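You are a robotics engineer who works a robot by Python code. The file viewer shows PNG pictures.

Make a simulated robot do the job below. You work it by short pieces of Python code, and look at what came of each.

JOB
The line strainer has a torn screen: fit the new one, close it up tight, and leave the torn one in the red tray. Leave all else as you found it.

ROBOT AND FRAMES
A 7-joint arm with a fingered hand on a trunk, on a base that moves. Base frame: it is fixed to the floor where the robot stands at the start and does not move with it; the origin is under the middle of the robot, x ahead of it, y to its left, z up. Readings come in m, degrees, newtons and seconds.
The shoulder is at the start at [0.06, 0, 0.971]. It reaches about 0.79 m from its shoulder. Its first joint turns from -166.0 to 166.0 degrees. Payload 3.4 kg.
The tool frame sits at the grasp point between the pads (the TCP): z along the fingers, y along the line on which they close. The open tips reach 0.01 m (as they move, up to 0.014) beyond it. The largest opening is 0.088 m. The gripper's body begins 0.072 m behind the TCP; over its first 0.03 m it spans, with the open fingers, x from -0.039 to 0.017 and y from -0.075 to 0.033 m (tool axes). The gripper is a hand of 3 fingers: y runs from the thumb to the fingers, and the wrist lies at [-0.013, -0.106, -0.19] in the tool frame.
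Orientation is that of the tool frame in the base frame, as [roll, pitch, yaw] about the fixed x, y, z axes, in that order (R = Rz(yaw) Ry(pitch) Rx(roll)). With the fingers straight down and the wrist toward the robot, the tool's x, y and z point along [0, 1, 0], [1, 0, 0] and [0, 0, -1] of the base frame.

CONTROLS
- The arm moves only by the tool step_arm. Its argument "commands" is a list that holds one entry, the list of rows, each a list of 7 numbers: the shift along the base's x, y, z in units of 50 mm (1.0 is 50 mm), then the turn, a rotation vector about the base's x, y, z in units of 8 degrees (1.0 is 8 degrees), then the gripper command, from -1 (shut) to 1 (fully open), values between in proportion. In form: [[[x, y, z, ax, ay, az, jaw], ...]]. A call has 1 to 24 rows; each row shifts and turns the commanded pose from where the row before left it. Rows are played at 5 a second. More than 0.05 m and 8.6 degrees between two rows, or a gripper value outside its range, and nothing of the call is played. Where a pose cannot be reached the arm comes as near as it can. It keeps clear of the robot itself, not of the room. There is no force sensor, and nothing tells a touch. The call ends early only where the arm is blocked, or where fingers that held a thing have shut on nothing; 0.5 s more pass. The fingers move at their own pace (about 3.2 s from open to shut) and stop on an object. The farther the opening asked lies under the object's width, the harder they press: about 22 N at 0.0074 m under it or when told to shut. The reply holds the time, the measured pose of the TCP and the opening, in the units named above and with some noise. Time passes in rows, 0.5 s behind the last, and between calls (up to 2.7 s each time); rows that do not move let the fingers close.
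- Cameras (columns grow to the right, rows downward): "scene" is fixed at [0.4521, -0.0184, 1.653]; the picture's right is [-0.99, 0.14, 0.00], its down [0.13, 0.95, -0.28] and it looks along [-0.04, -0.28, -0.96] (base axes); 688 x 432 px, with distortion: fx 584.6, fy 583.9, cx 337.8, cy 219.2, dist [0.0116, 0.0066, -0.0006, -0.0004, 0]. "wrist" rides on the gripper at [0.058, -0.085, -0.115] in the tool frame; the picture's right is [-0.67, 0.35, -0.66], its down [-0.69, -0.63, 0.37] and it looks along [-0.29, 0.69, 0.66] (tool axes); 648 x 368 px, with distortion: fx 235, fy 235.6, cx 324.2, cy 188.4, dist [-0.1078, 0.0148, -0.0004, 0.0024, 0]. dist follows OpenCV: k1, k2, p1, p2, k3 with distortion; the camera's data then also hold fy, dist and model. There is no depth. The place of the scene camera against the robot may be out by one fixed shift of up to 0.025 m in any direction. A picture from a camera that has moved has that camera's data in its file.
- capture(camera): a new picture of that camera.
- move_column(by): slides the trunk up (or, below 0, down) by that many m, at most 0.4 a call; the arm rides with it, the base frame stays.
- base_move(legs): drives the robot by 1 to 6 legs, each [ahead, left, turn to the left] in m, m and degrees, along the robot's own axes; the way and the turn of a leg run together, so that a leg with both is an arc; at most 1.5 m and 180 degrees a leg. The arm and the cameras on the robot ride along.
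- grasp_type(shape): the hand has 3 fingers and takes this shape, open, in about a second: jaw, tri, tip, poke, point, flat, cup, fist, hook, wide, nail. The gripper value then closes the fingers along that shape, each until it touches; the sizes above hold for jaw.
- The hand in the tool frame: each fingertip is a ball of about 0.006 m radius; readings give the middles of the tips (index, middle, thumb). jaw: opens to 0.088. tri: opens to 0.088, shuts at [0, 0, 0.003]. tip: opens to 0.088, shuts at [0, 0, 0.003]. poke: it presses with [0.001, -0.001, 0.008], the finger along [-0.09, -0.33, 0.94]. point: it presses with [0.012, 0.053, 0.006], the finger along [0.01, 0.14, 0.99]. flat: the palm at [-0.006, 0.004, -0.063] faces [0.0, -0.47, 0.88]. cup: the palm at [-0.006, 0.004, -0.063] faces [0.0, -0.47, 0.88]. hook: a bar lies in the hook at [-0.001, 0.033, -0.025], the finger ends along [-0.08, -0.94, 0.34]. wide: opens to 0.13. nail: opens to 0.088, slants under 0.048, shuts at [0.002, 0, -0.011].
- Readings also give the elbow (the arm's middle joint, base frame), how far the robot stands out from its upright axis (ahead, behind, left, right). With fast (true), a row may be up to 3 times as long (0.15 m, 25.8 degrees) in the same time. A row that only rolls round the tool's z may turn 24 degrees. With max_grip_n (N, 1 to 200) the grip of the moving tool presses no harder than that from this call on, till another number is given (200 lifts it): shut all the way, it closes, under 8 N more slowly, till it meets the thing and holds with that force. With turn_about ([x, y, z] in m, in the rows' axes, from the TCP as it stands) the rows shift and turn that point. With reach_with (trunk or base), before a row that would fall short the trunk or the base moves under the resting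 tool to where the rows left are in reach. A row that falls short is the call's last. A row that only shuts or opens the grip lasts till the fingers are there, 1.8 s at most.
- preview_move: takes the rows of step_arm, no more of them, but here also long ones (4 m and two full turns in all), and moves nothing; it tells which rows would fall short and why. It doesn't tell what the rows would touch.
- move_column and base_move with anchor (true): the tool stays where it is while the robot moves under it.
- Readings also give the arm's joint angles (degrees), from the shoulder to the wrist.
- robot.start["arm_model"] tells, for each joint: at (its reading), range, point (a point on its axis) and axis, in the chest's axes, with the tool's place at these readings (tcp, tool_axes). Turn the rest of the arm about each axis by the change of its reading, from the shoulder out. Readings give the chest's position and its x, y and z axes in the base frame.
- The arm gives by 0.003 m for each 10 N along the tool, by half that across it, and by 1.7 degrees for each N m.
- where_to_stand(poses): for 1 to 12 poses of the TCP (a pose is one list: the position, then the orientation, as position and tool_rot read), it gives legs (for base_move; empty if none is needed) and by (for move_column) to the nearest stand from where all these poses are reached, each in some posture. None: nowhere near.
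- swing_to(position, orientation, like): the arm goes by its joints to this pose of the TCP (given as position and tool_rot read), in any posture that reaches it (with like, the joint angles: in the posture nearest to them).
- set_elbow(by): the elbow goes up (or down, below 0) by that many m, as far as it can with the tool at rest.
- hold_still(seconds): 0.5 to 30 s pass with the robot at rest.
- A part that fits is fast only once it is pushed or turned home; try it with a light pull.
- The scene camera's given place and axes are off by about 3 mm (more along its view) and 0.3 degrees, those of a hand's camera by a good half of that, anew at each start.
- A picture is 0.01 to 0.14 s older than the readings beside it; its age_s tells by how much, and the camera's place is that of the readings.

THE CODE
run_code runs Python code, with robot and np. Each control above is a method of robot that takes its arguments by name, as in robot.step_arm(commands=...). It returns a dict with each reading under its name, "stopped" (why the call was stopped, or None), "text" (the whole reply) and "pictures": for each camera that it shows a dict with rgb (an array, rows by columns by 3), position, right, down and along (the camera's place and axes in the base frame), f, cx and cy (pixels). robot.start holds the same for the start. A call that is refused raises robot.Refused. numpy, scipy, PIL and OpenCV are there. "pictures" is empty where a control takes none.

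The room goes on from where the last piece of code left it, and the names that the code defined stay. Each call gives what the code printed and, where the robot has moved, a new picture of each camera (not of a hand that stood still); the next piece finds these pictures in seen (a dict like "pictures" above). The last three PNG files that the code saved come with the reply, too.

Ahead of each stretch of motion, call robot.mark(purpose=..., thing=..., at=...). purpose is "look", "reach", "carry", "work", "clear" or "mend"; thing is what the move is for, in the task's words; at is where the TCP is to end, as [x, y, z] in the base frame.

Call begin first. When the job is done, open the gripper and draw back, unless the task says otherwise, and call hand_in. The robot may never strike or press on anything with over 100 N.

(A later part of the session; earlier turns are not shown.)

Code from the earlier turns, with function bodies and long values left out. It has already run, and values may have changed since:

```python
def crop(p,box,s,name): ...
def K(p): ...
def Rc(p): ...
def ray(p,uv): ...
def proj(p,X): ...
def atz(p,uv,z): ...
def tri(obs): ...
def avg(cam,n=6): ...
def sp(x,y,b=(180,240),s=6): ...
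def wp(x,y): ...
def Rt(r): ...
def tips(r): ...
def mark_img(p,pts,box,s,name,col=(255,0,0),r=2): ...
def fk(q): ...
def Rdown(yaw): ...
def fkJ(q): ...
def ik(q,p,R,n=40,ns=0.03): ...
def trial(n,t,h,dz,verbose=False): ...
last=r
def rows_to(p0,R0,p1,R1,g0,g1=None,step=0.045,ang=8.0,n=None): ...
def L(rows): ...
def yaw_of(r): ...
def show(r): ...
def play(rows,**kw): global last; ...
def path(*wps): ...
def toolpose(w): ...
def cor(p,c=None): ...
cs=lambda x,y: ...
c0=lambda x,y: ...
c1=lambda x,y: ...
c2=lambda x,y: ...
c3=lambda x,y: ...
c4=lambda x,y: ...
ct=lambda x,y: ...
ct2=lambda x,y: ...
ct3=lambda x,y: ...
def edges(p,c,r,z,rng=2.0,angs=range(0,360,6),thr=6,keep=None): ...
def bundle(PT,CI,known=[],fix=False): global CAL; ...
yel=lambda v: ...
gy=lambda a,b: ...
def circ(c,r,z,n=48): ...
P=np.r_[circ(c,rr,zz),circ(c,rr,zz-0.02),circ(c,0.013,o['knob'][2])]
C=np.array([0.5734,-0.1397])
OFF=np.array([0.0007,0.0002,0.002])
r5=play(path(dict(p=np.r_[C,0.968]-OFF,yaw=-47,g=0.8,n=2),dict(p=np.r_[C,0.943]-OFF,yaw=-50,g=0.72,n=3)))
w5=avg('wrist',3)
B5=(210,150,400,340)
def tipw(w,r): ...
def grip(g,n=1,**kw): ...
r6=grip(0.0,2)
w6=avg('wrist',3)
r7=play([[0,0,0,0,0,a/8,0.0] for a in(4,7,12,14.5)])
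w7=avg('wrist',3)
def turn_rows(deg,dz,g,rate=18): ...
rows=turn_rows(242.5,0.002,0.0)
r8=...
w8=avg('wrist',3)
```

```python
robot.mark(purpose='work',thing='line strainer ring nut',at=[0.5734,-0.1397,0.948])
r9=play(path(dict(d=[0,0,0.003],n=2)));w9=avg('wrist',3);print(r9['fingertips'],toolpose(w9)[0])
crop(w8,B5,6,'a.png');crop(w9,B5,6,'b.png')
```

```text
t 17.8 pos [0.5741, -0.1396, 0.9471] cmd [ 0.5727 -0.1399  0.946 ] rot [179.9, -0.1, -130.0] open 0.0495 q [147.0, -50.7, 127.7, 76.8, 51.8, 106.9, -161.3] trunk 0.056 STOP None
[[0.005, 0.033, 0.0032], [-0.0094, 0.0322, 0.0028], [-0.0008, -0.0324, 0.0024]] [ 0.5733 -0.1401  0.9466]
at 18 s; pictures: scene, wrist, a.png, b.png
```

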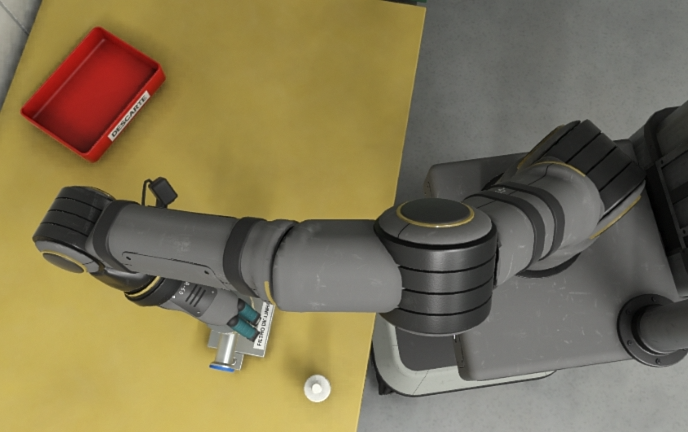

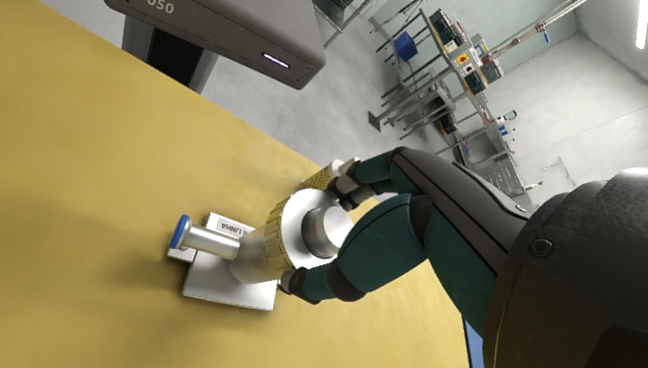

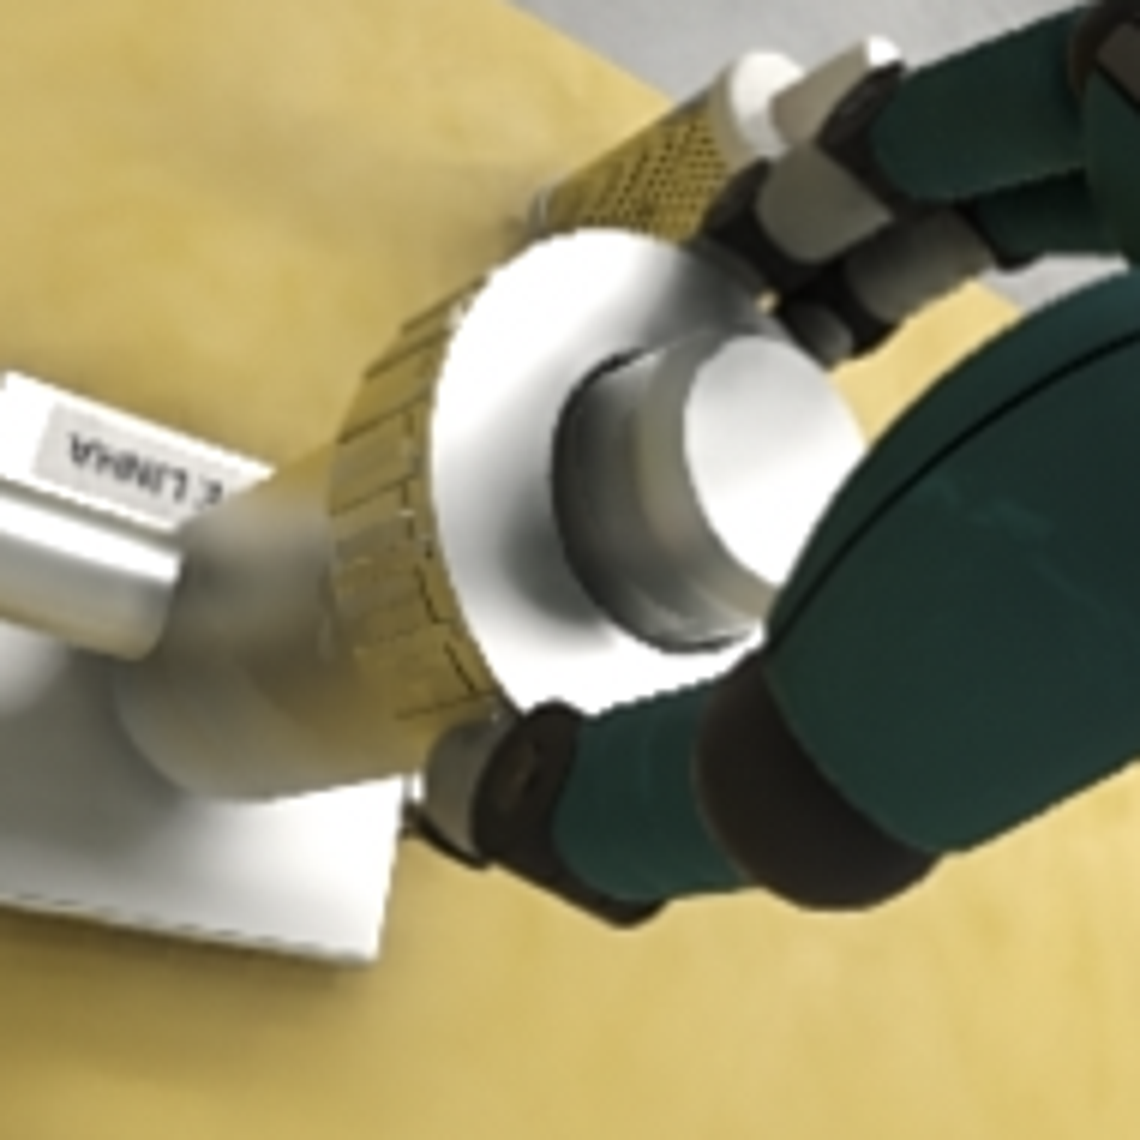

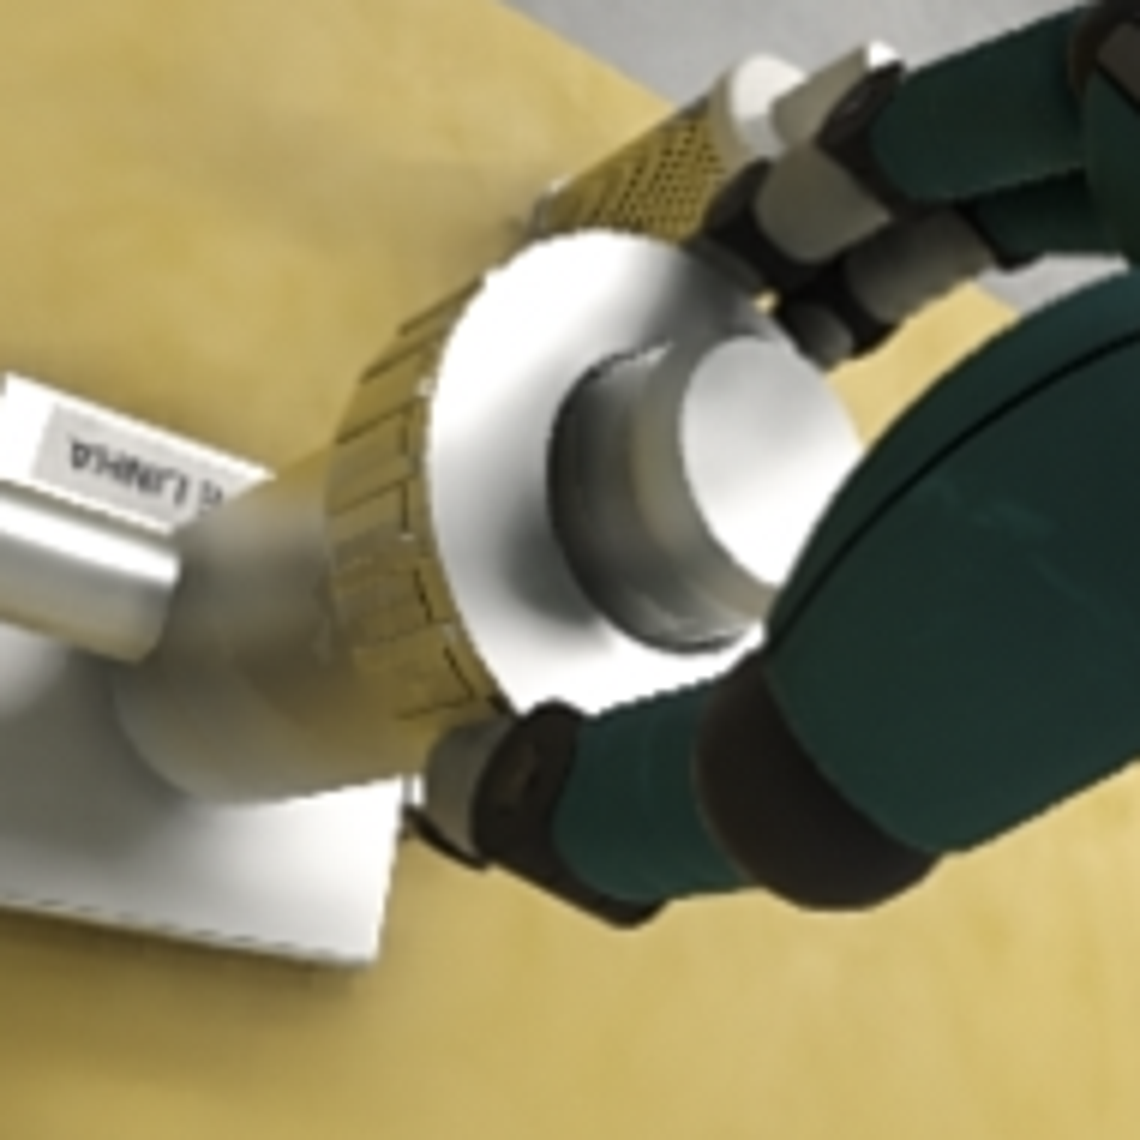

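```python
robot.mark(purpose='reach',thing='line strainer ring nut',at=[0.5734,-0.1397,0.946])
play([[0,0,-0.002/0.05,0,0,0,0.3],[0,0,0,0,0,0,0.85]])
assert last['opening']>0.074
r10=play(turn_rows(-280,0,0.85,rate=22));w10=avg('wrist',3)
mark_img(cor(w10),np.r_[P,tipw(w10,r10)],B5,6,'a.png');print(toolpose(w10)[0])
```

```text
t 19.2 pos [0.5728, -0.1394, 0.945] cmd [ 0.5727 -0.1399  0.944 ] rot [179.8, -0.1, -130.0] open 0.0803 q [147.0, -50.8, 127.8, 76.7, 51.9, 106.9, -161.3] trunk 0.056 STOP None
t 22.5 pos [0.5727, -0.1392, 0.9452] cmd [ 0.5727 -0.1399  0.944 ] rot [179.8, -0.1, -50.1] open 0.0807 q [123.2, -66.5, 104.4, 74.8, 33.2, 105.4, 124.2] trunk 0.056 STOP None
[ 0.5725 -0.1398  0.9445]
at 22 s; pictures: scene, wrist, a.png
```

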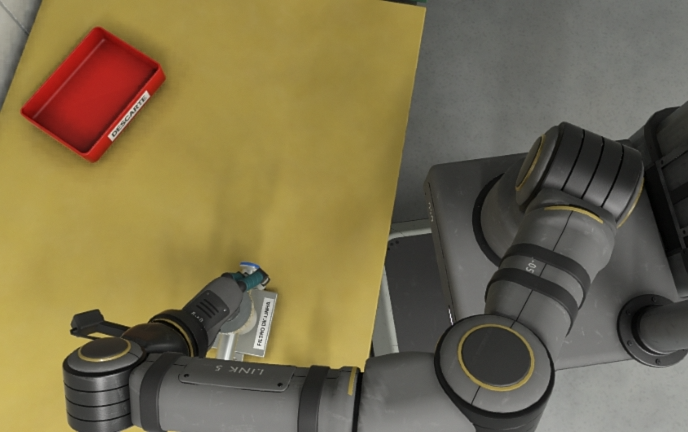

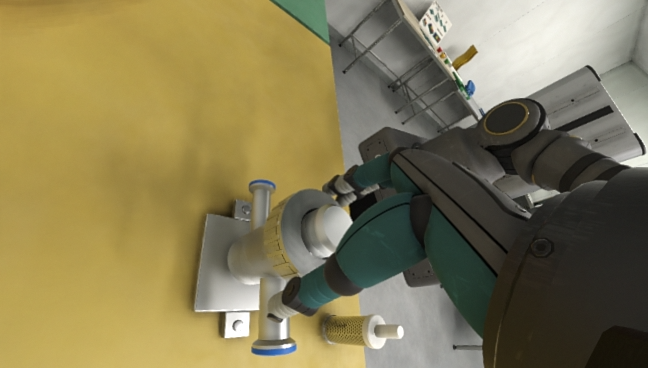

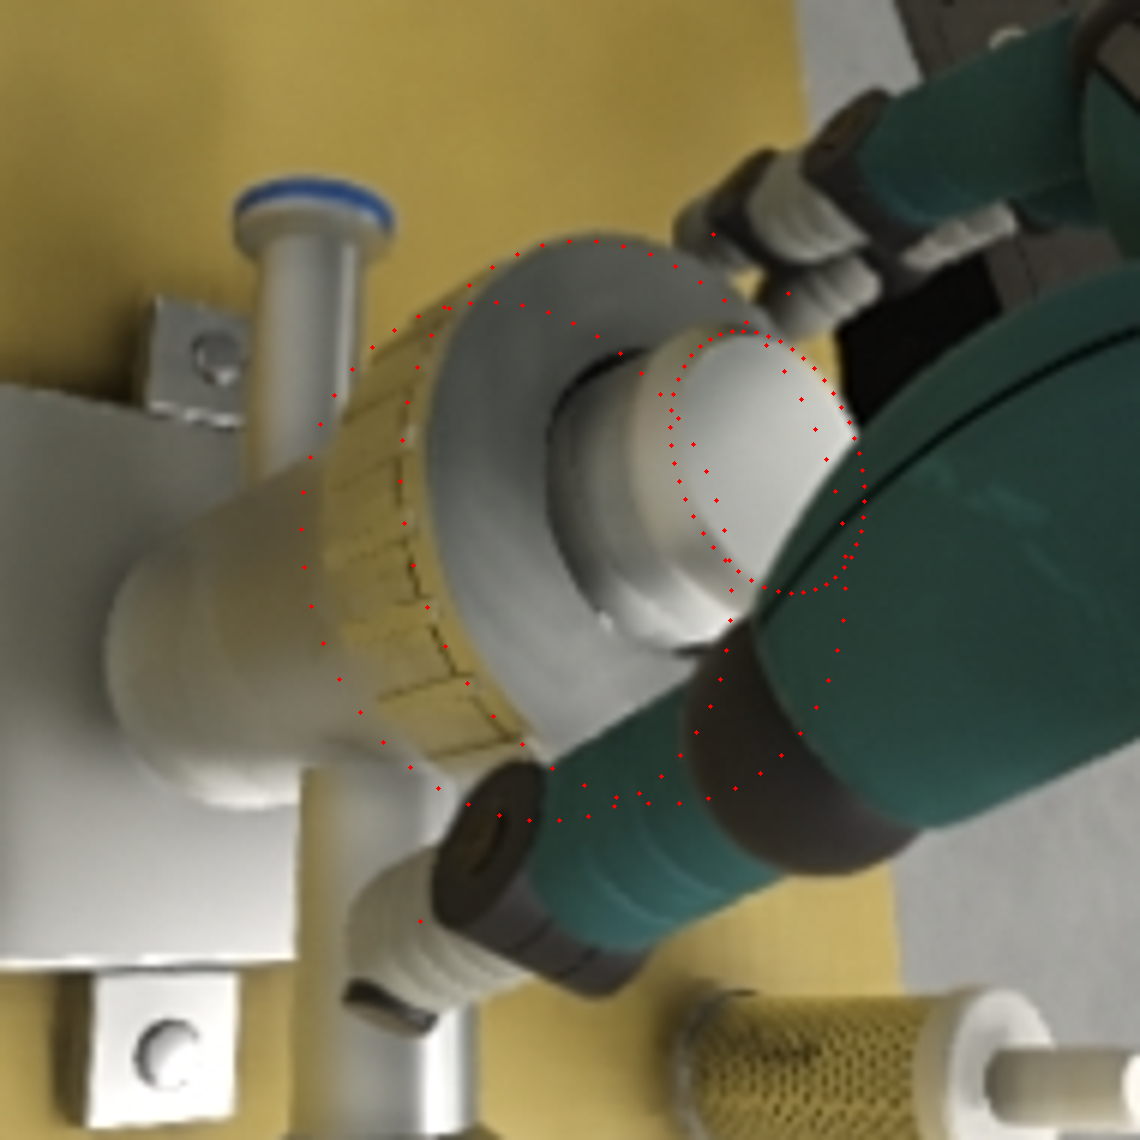

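```python
robot.mark(purpose='work',thing='line strainer ring nut',at=[0.5734,-0.1397,0.950])
grip(0.0,2)
r11=play(turn_rows(150,0.0038,0.0));w11=avg('wrist',3);s11=avg('scene',2)
mark_img(cor(w11),np.r_[P,tipw(w11,r11)],B5,6,'a.png');print(toolpose(w11)[0])
```

```text
t 24.3 pos [0.5731, -0.1392, 0.9446] cmd [ 0.5727 -0.1399  0.944 ] rot [179.7, 0.3, -50.1] open 0.0476 q [123.4, -66.6, 104.5, 74.7, 33.3, 105.5, 124.0] trunk 0.056 STOP None
t 26.9 pos [0.5729, -0.1402, 0.9483] cmd [ 0.5727 -0.1399  0.9478] rot [180.0, 0.3, 99.8] open 0.0485 q [118.2, -3.0, 124.1, 130.3, 20.8, 11.7, -22.2] trunk 0.056 STOP None
[ 0.5736 -0.1406  0.9471]
at 27 s; pictures: scene, wrist, a.png
```

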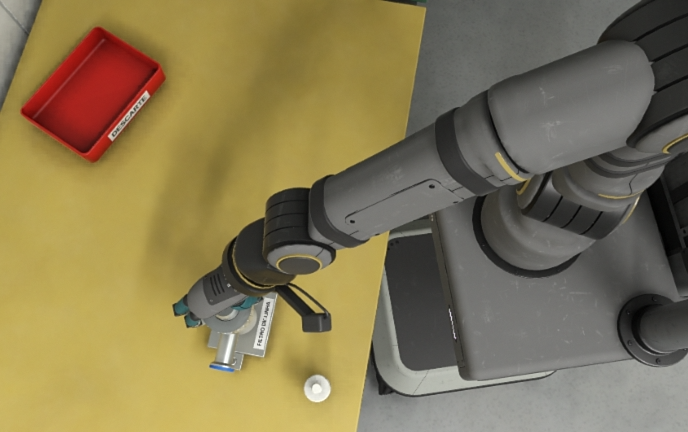

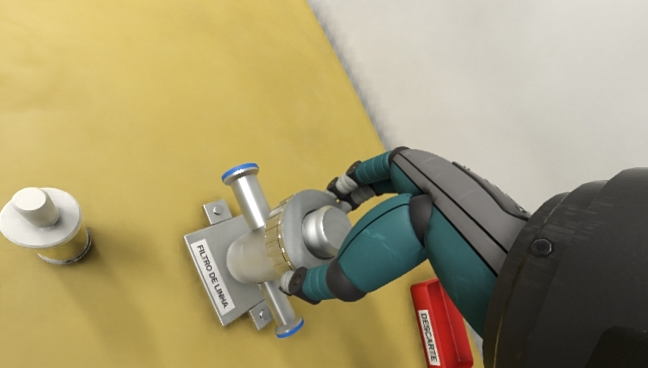

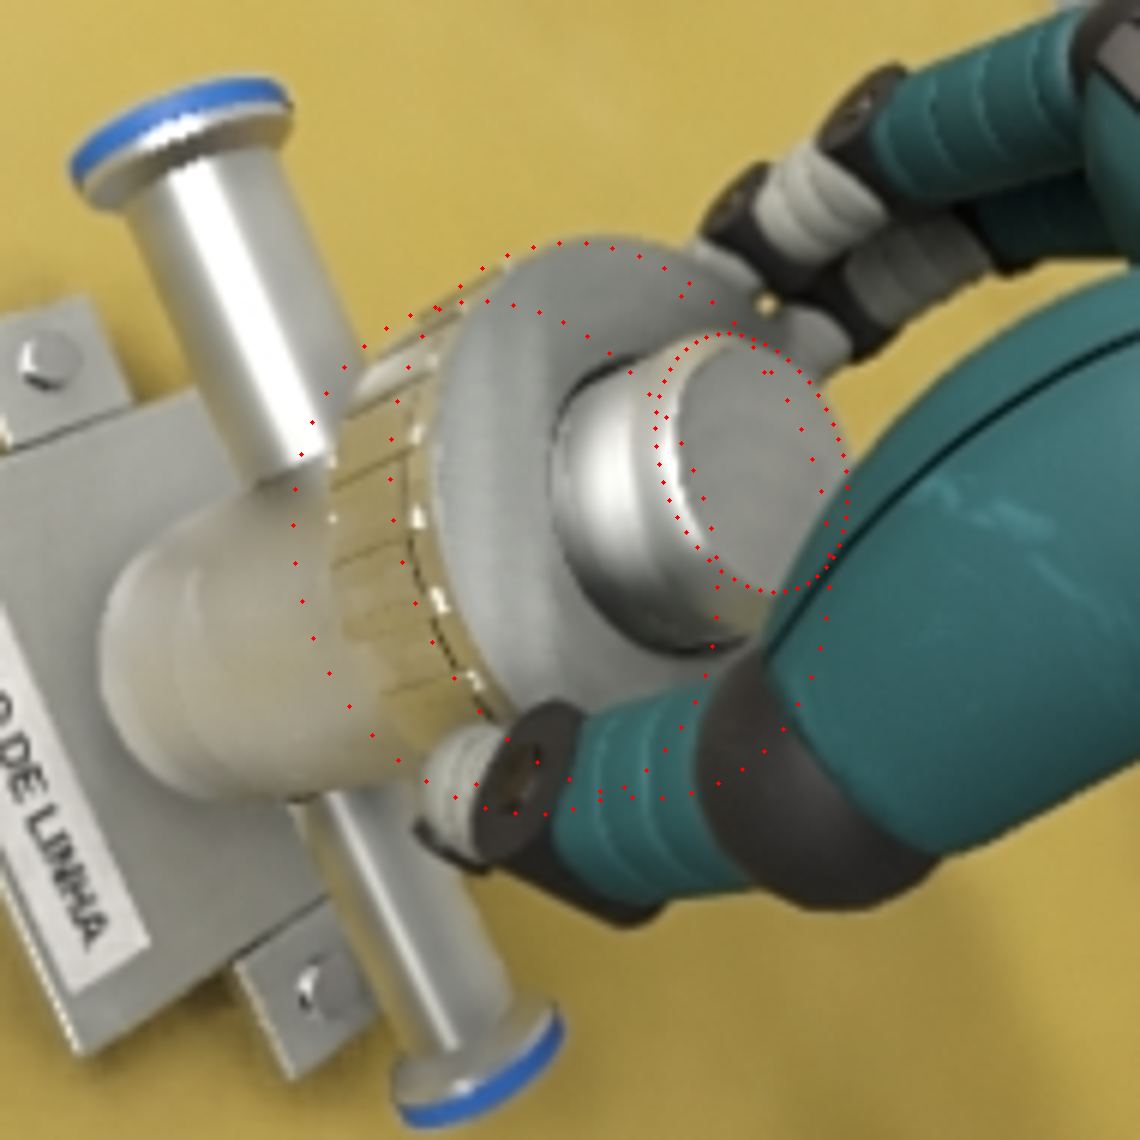

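```python
r12=play(turn_rows(130,0.0017,0.0));w12=avg('wrist',3)
mark_img(cor(w12),np.r_[P,tipw(w12,r12)],B5,6,'a.png');print(toolpose(w12)[0])
```

```text
t 29.5 pos [0.5744, -0.1399, 0.9503] cmd [ 0.5727 -0.1399  0.9495] rot [179.8, 0.0, -130.1] open 0.0509 q [147.6, -50.0, 128.8, 76.6, 51.1, 106.7, -160.9] trunk 0.056 STOP None
[ 0.5732 -0.1405  0.948 ]
at 30 s; pictures: scene, wrist, a.png
```

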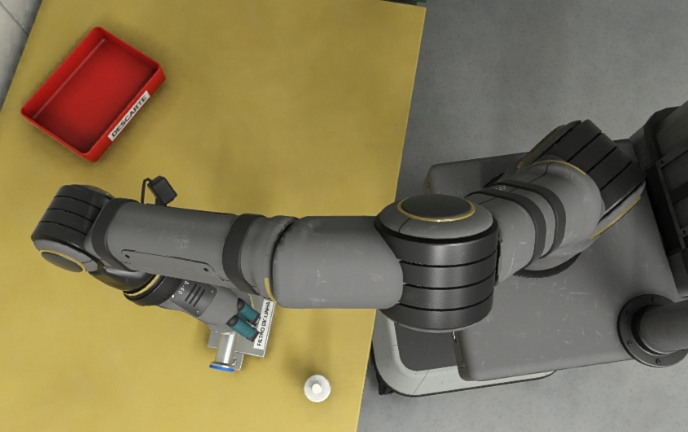

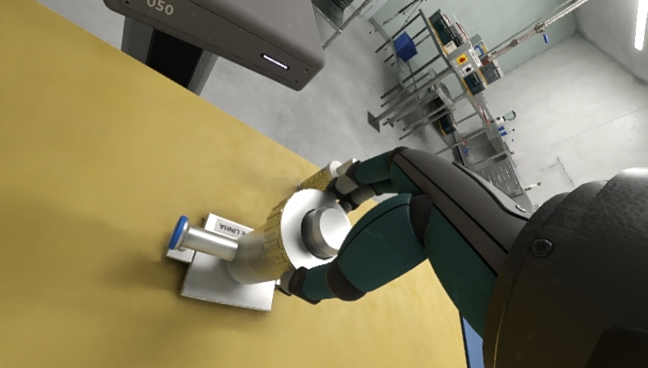

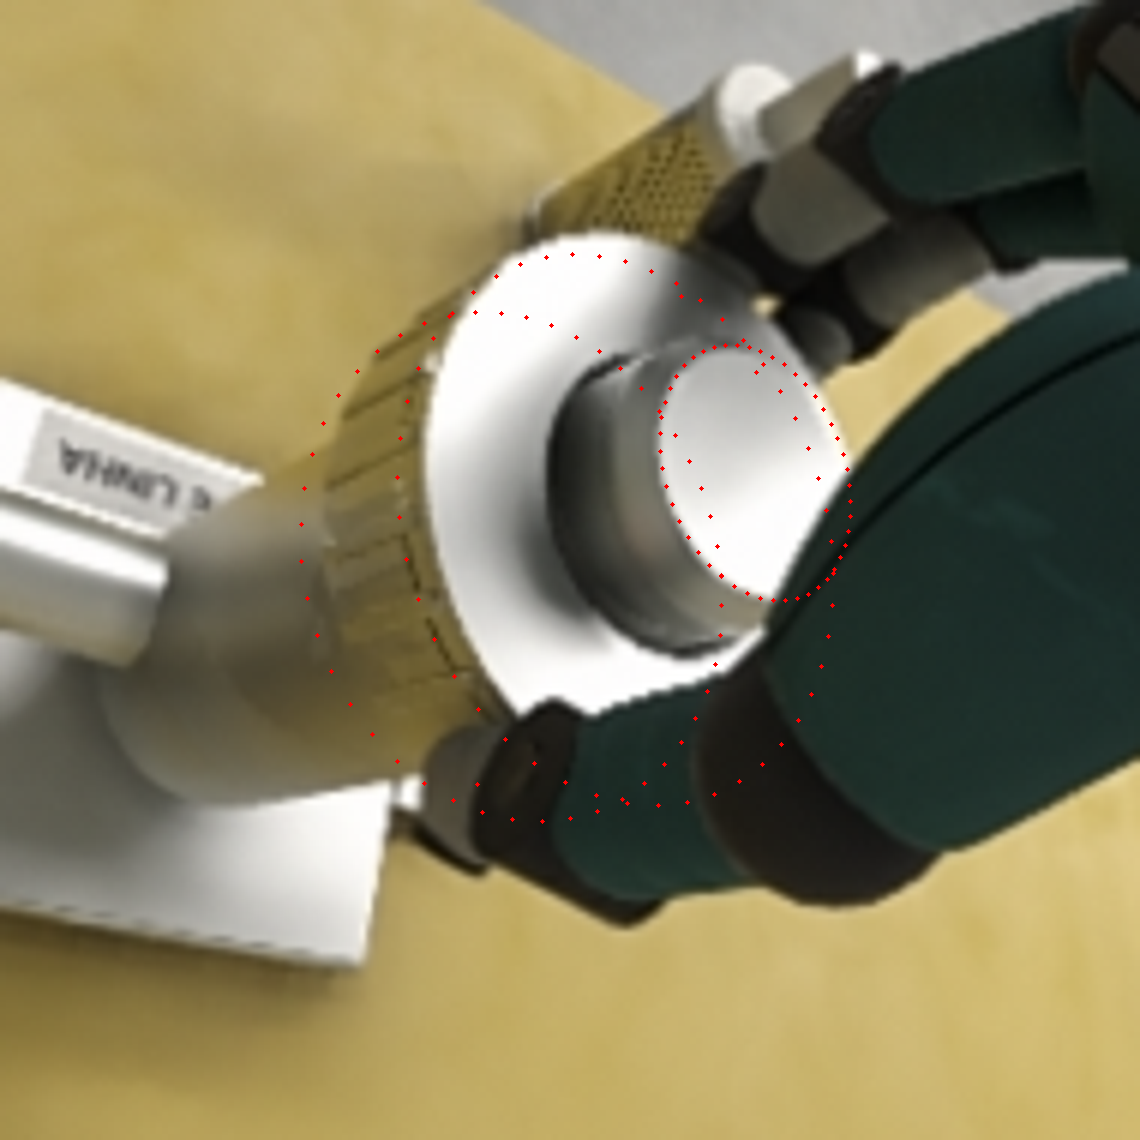

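```python
robot.mark(purpose='reach',thing='line strainer ring nut',at=[0.5734,-0.1397,0.947])
play([[0,0,-0.0035/0.05,0,0,0,0.3],[0,0,0,0,0,0,0.85]])
assert last['opening']>0.074
play(turn_rows(-280,0,0.85,rate=22));w13=avg('wrist',3)
robot.mark(purpose='work',thing='line strainer ring nut',at=[0.5734,-0.1397,0.952])
grip(0.0,2);w14=avg('wrist',3)
r15=play(turn_rows(190,0.0045,0.0));w15=avg('wrist',3);s15=avg('scene',2)
crop(w14,B5,6,'b.png')
mark_img(cor(w15),np.r_[P,tipw(w15,r15)],B5,6,'a.png');print(toolpose(w15)[0])
```

```text
t 31.1 pos [0.573, -0.1406, 0.9476] cmd [ 0.5727 -0.1399  0.946 ] rot [179.8, 0.0, -130.1] open 0.0814 q [147.7, -50.2, 128.9, 76.5, 51.2, 106.6, -160.9] trunk 0.056 STOP None
t 34.3 pos [0.5731, -0.1409, 0.9476] cmd [ 0.5727 -0.1399  0.946 ] rot [179.6, -0.3, -50.1] open 0.0813 q [123.3, -65.7, 105.4, 75.0, 32.1, 104.9, 125.0] trunk 0.056 STOP None
t 36.1 pos [0.5734, -0.1406, 0.9471] cmd [ 0.5727 -0.1399  0.946 ] rot [180.0, -0.3, -50.1] open 0.0474 q [123.3, -65.7, 105.4, 75.0, 32.3, 104.7, 124.8] trunk 0.056 STOP None
t 39.4 pos [0.5731, -0.1393, 0.9486] cmd [ 0.5727 -0.1399  0.9505] rot [179.9, 0.2, 139.8] open 0.049 q [132.8, -16.1, 124.4, 120.2, 65.9, 47.6, -100.8] trunk 0.056 STOP None
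[ 0.5716 -0.141   0.9502]
at 39 s; pictures: scene, wrist, b.png, a.png
```

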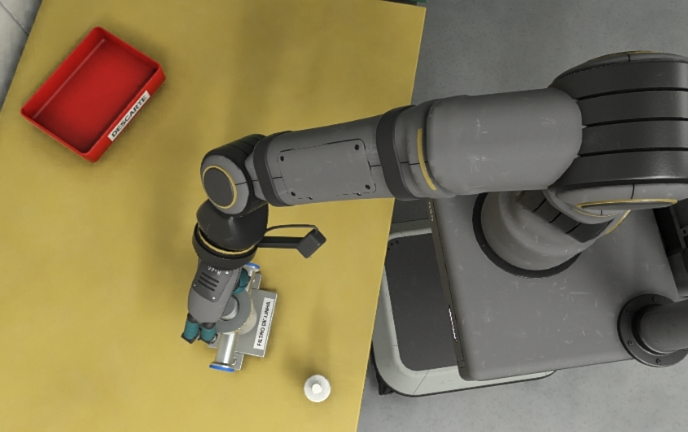

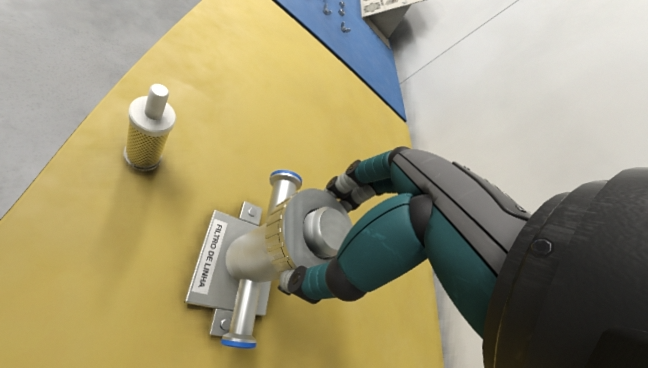

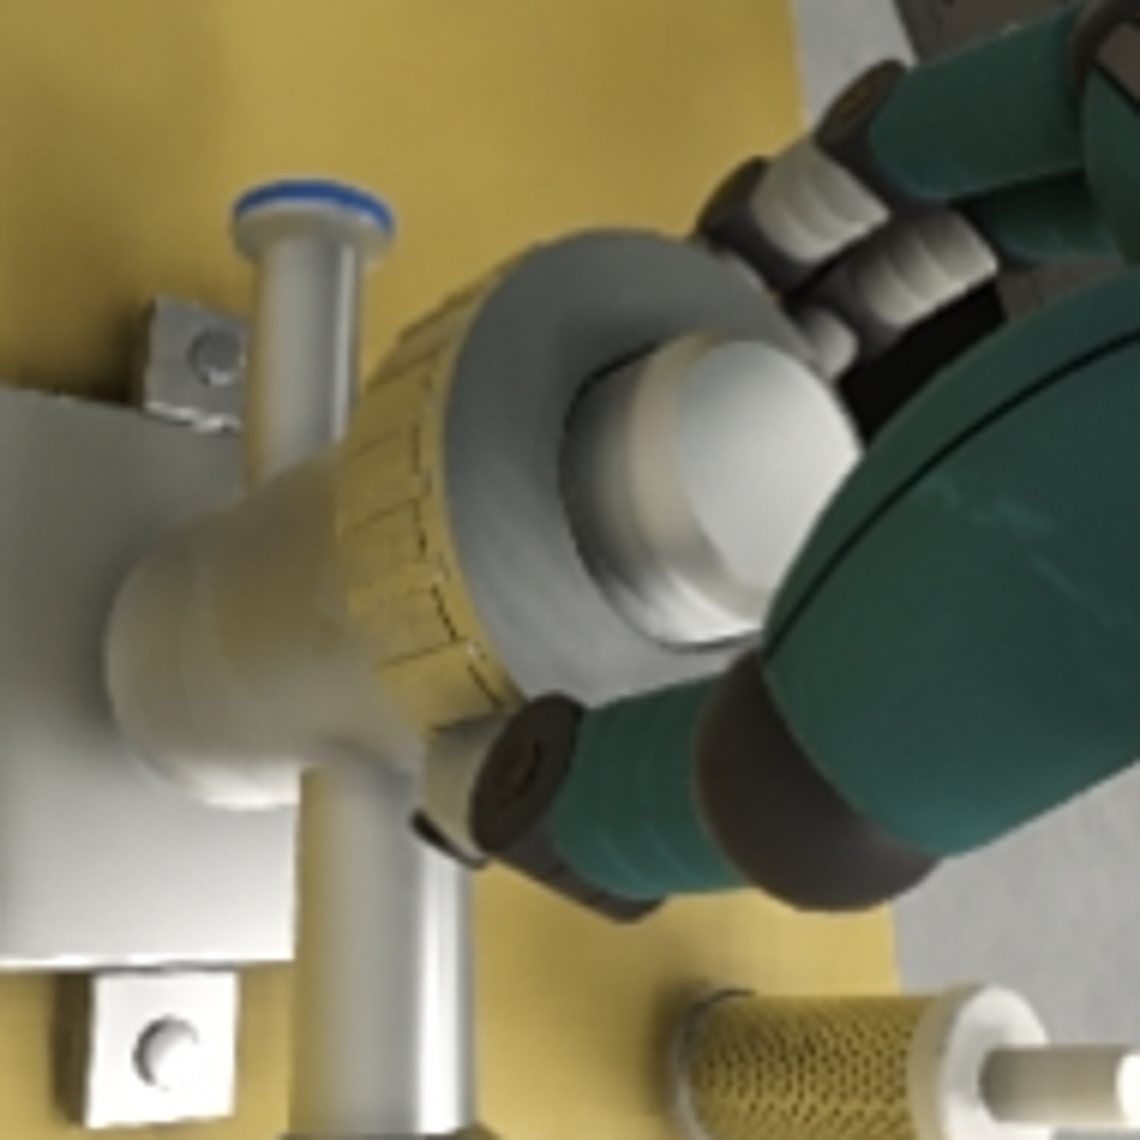

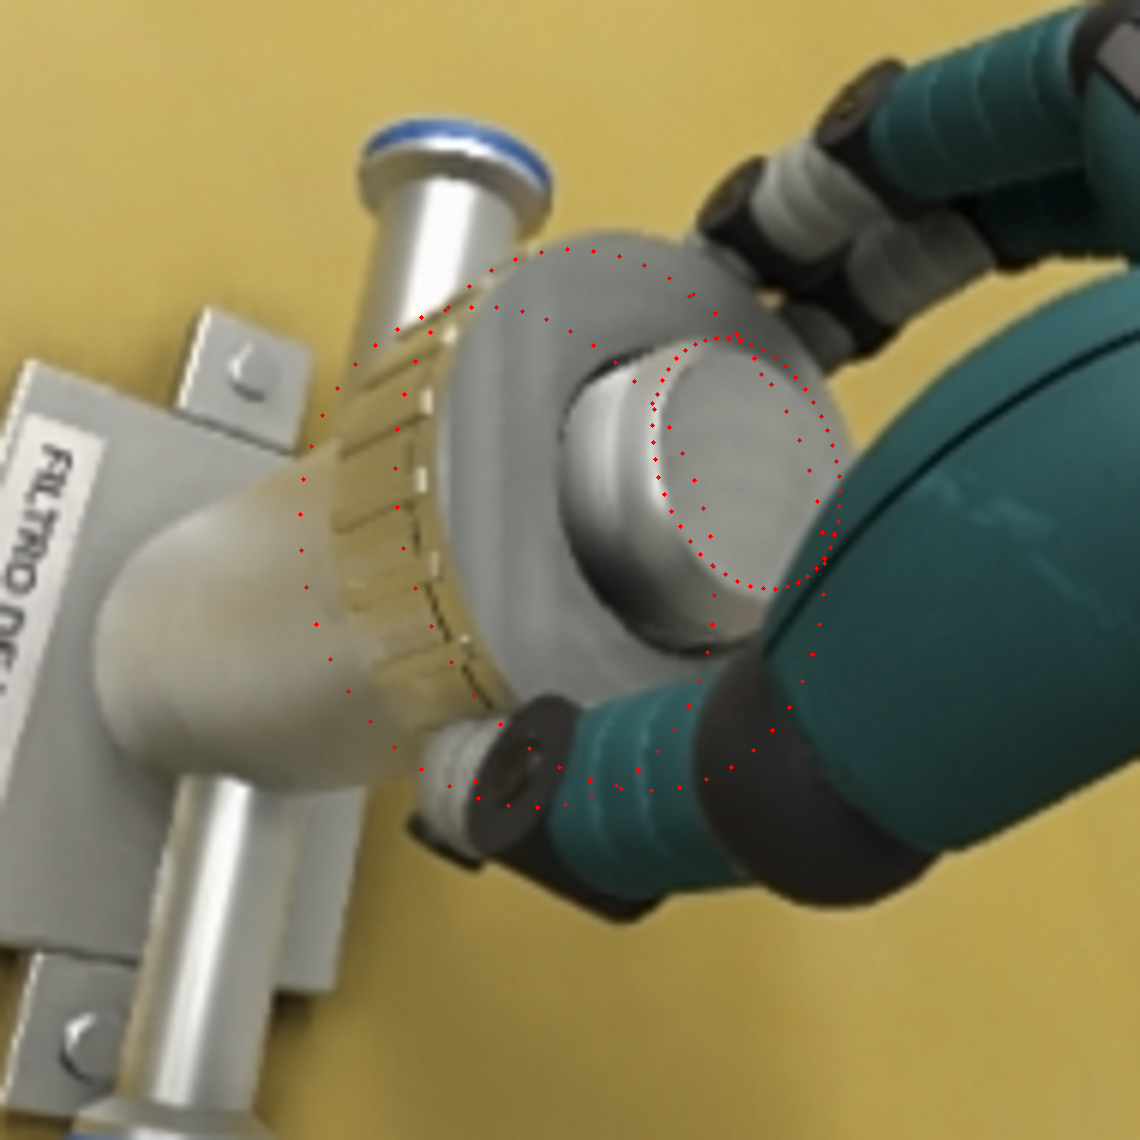

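```python
r16=play(turn_rows(90,0.0012,0.0));w16=avg('wrist',3)
mark_img(cor(w16),np.r_[P,tipw(w16,r16)],B5,6,'a.png');print(toolpose(w16)[0])
```

```text
t 41.2 pos [0.5742, -0.1401, 0.9506] cmd [ 0.5727 -0.1399  0.9517] rot [179.9, 0.0, -130.1] open 0.0492 q [147.5, -49.7, 128.8, 76.5, 50.9, 106.7, -160.5] trunk 0.056 STOP None
[ 0.5729 -0.1408  0.9505]
at 41 s; pictures: scene, wrist, a.png
```

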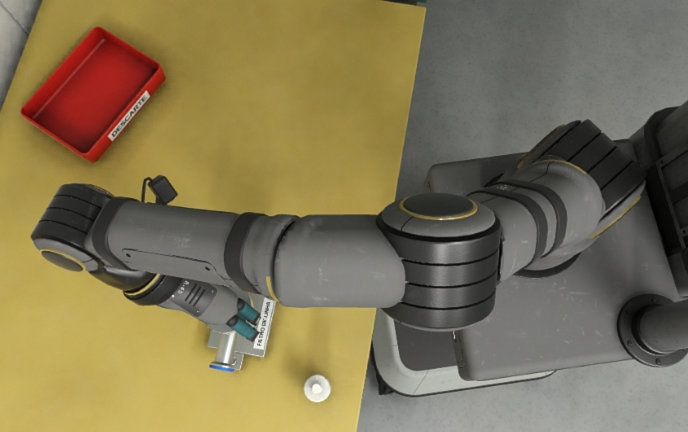

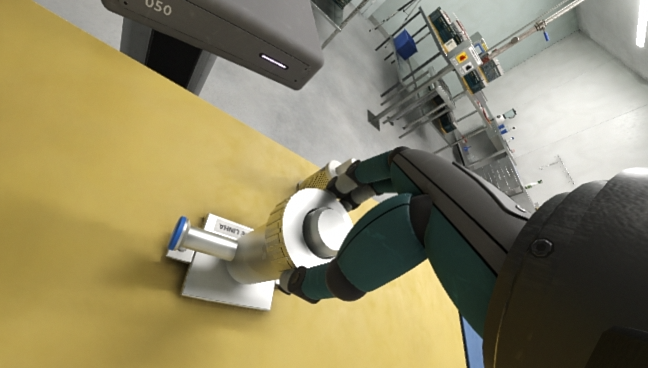

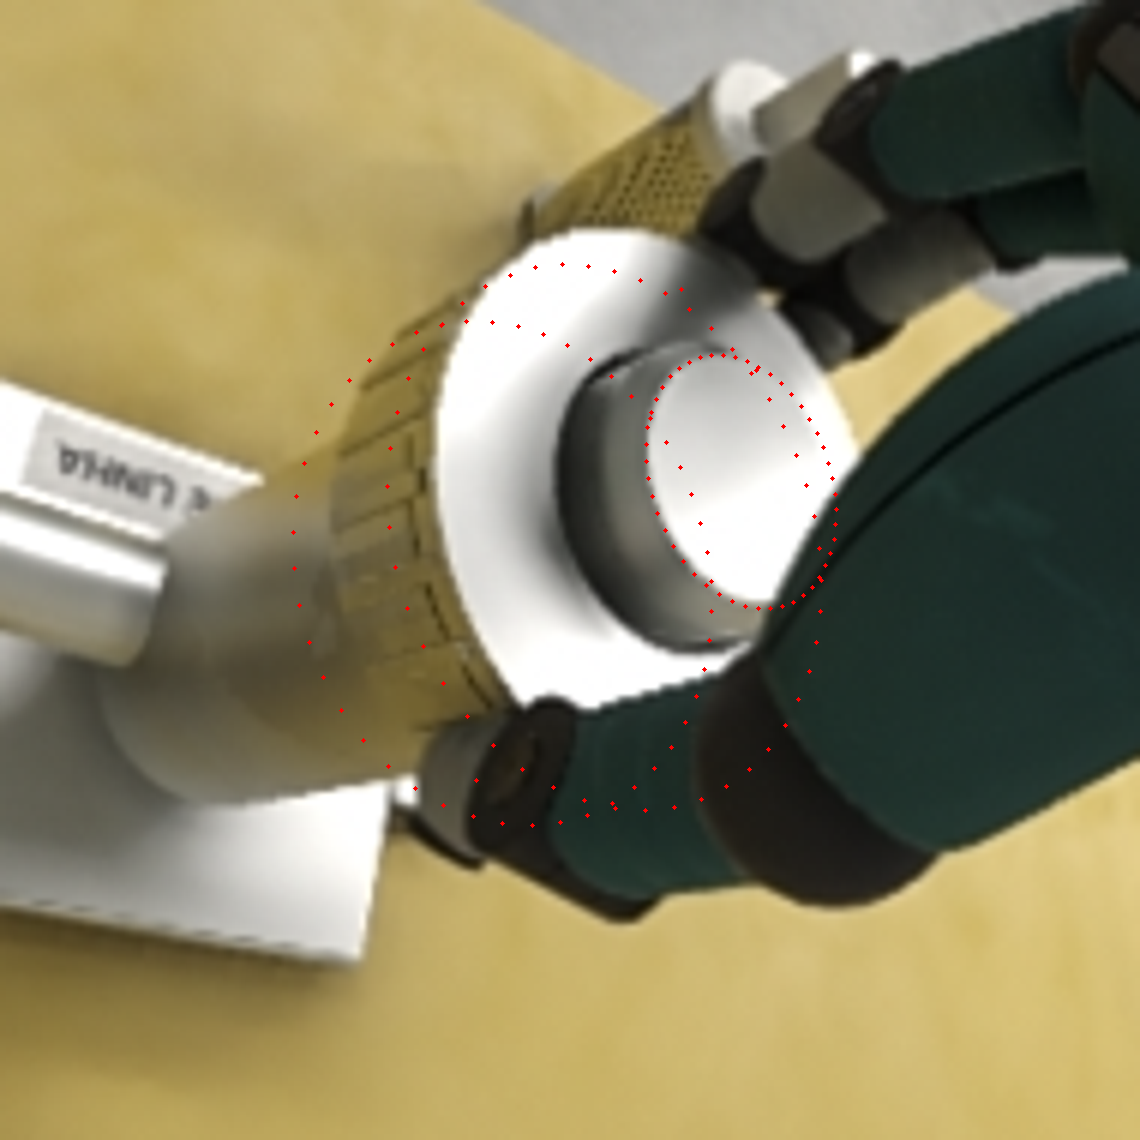

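```python
robot.mark(purpose='reach',thing='line strainer ring nut',at=[0.5734,-0.1397,0.950])
play([[0,0,-0.0027/0.05,0,0,0,0.3],[0,0,0,0,0,0,0.85]])
assert last['opening']>0.074
play(turn_rows(-280,0,0.85,rate=22));w17=avg('wrist',3)
robot.mark(purpose='work',thing='line strainer ring nut',at=[0.5734,-0.1397,0.955])
grip(0.0,2);w18=avg('wrist',3)
r19=play(turn_rows(150,0.0042,0.0));w19=avg('wrist',3);s19=avg('scene',2)
crop(w18,B5,6,'b.png')
mark_img(cor(w19),np.r_[P,tipw(w19,r19)],B5,6,'a.png');print(toolpose(w19)[0])
```

```text
t 42.6 pos [0.5742, -0.1404, 0.9502] cmd [ 0.5727 -0.1399  0.949 ] rot [179.8, -0.1, -130.0] open 0.0814 q [147.6, -49.8, 128.9, 76.4, 50.9, 106.8, -160.6] trunk 0.056 STOP None
t 45.9 pos [0.5721, -0.1405, 0.9483] cmd [ 0.5727 -0.1399  0.949 ] rot [179.7, -0.3, -50.3] open 0.0816 q [123.2, -65.9, 104.6, 74.8, 32.5, 105.5, 124.6] trunk 0.056 STOP None
t 47.7 pos [0.5739, -0.1389, 0.9496] cmd [ 0.5727 -0.1399  0.949 ] rot [179.9, -0.1, -50.1] open 0.0481 q [123.1, -65.8, 104.6, 74.9, 32.6, 105.4, 124.4] trunk 0.056 STOP None
t 50.3 pos [0.5739, -0.1402, 0.953] cmd [ 0.5727 -0.1399  0.9532] rot [179.6, 0.0, 99.6] open 0.0495 q [110.8, -1.9, 116.9, 130.1, 16.8, 12.2, -18.4] trunk 0.056 STOP None
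[ 0.572  -0.1412  0.954 ]
at 50 s; pictures: scene, wrist, b.png, a.png
```

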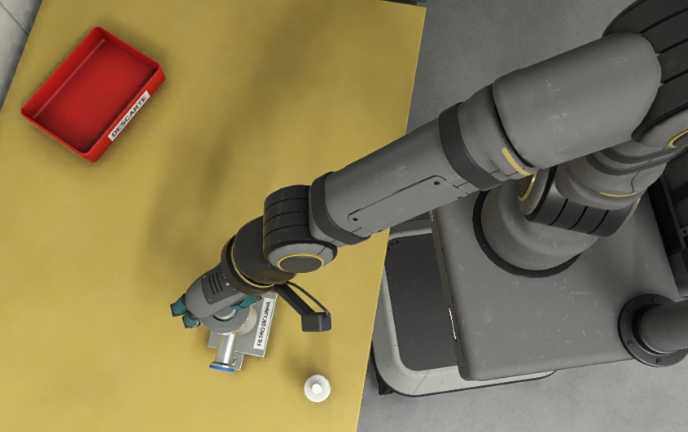

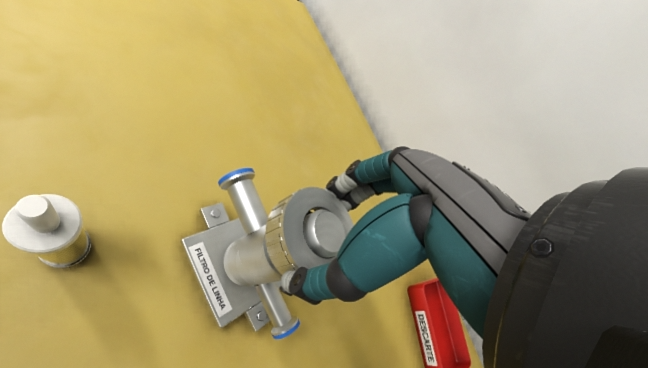

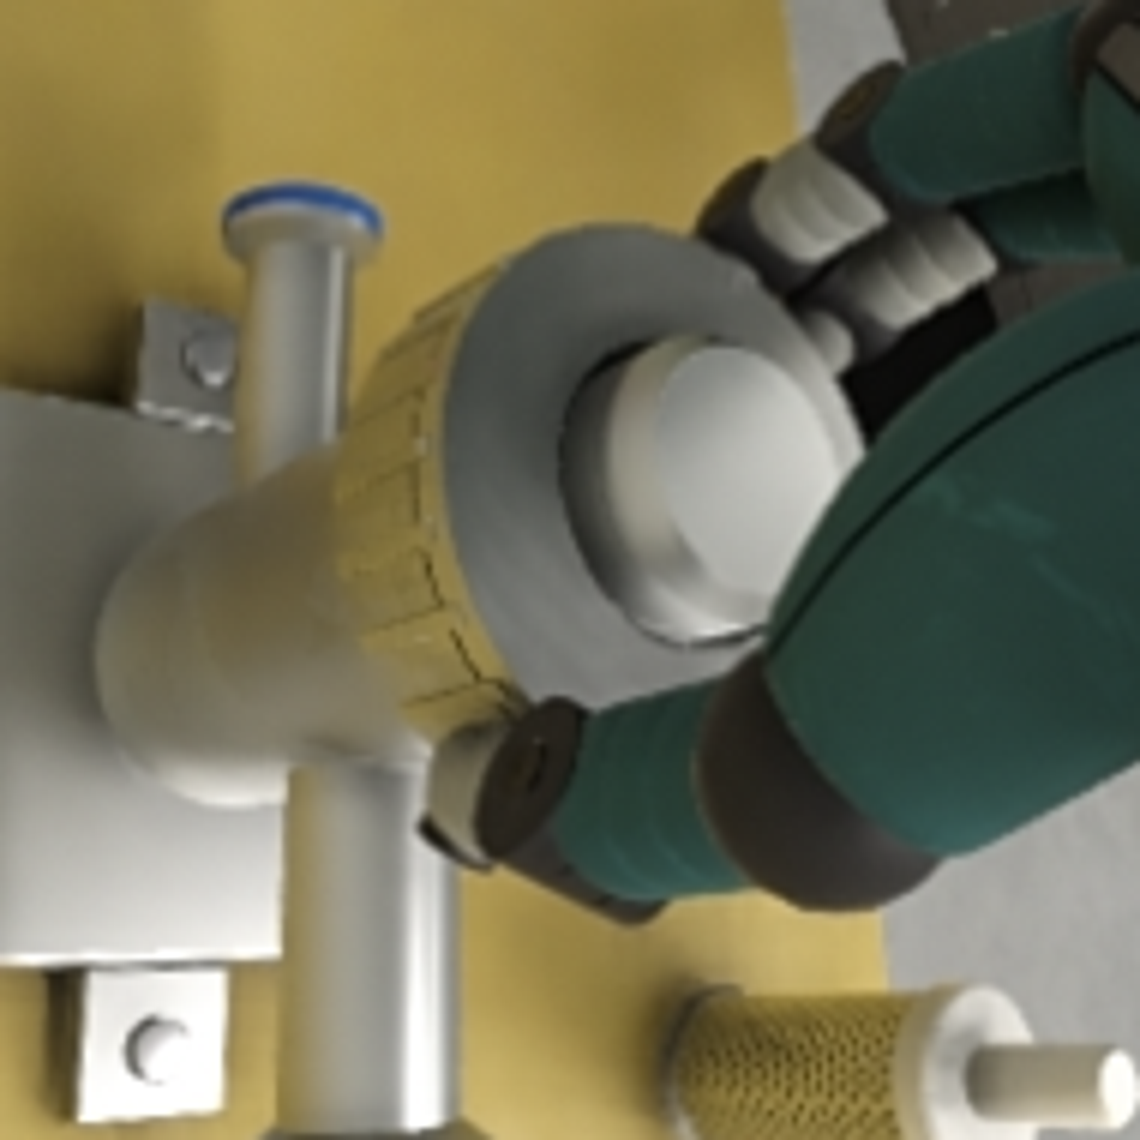

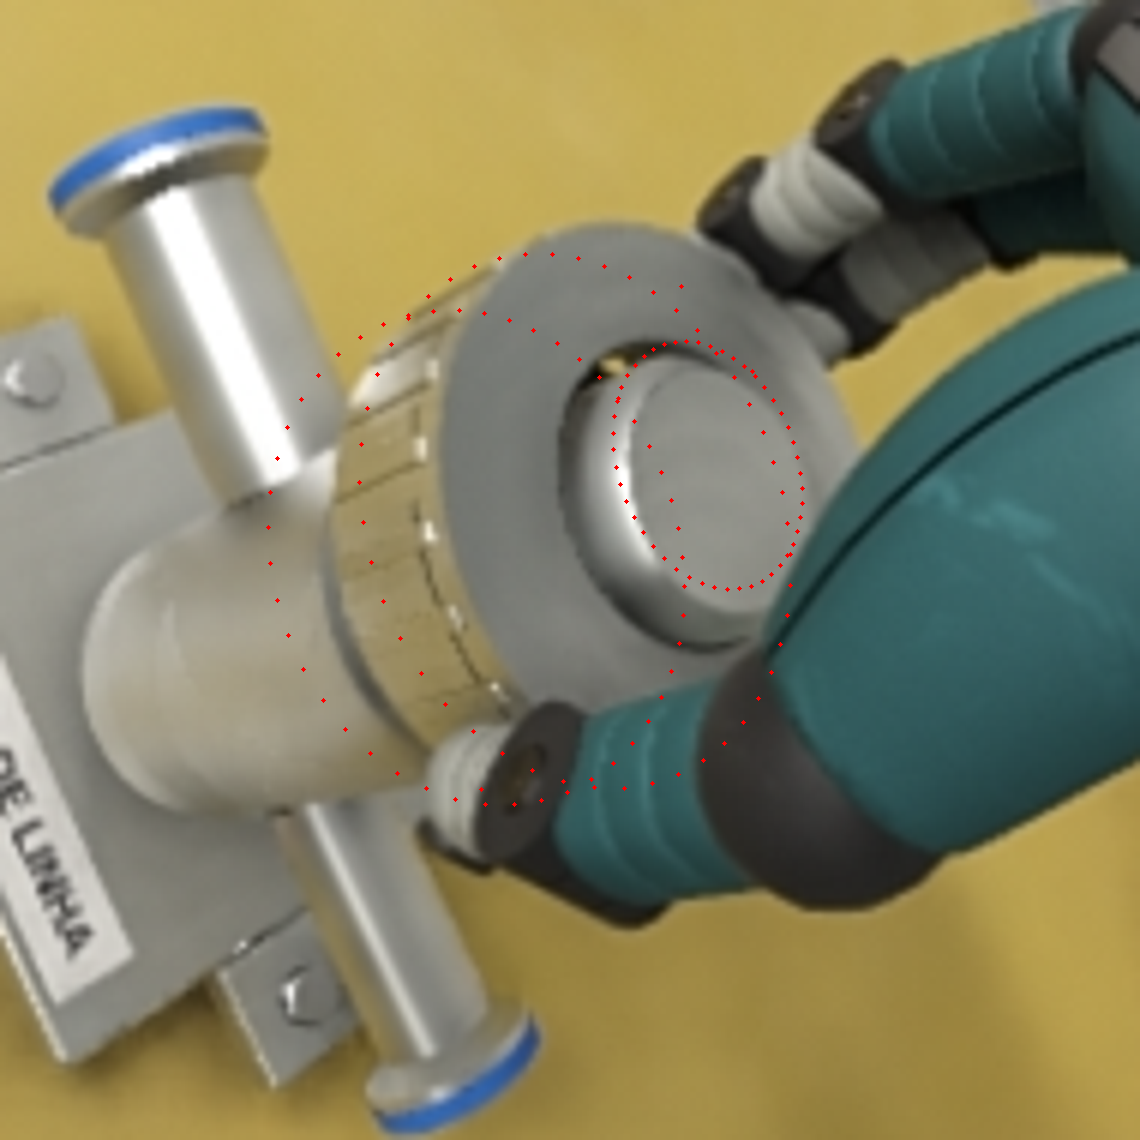

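```python
robot.mark(purpose='carry',thing='line strainer ring nut',at=[0.5734,-0.1397,1.0])
r20=play(path(dict(d=[0,0,0.008],n=3)));w20=avg('wrist',3)
crop(w20,B5,6,'a.png')
if r20['position'][2]>0.959:
    r21=play(path(dict(d=[0,0,0.038],n=5)));w21=avg('wrist',3);s21=avg('scene',2)
    crop(w21,(190,160,380,350),6,'b.png')
```

```text
t 52.3 pos [0.573, -0.1393, 0.962] cmd [ 0.5727 -0.1399  0.9612] rot [179.7, 0.0, 99.6] open 0.049 q [108.3, 0.6, 115.2, 129.6, 5.2, 13.6, -7.8] trunk 0.056 STOP None
t 53.8 pos [0.5731, -0.1389, 1.0003] cmd [ 0.5727 -0.1399  0.9992] rot [179.7, 0.0, 99.6] open 0.049 q [114.2, 8.8, 123.7, 126.4, -16.1, 21.8, 10.6] trunk 0.056 STOP None
at 54 s; pictures: scene, wrist, a.png, b.png
```

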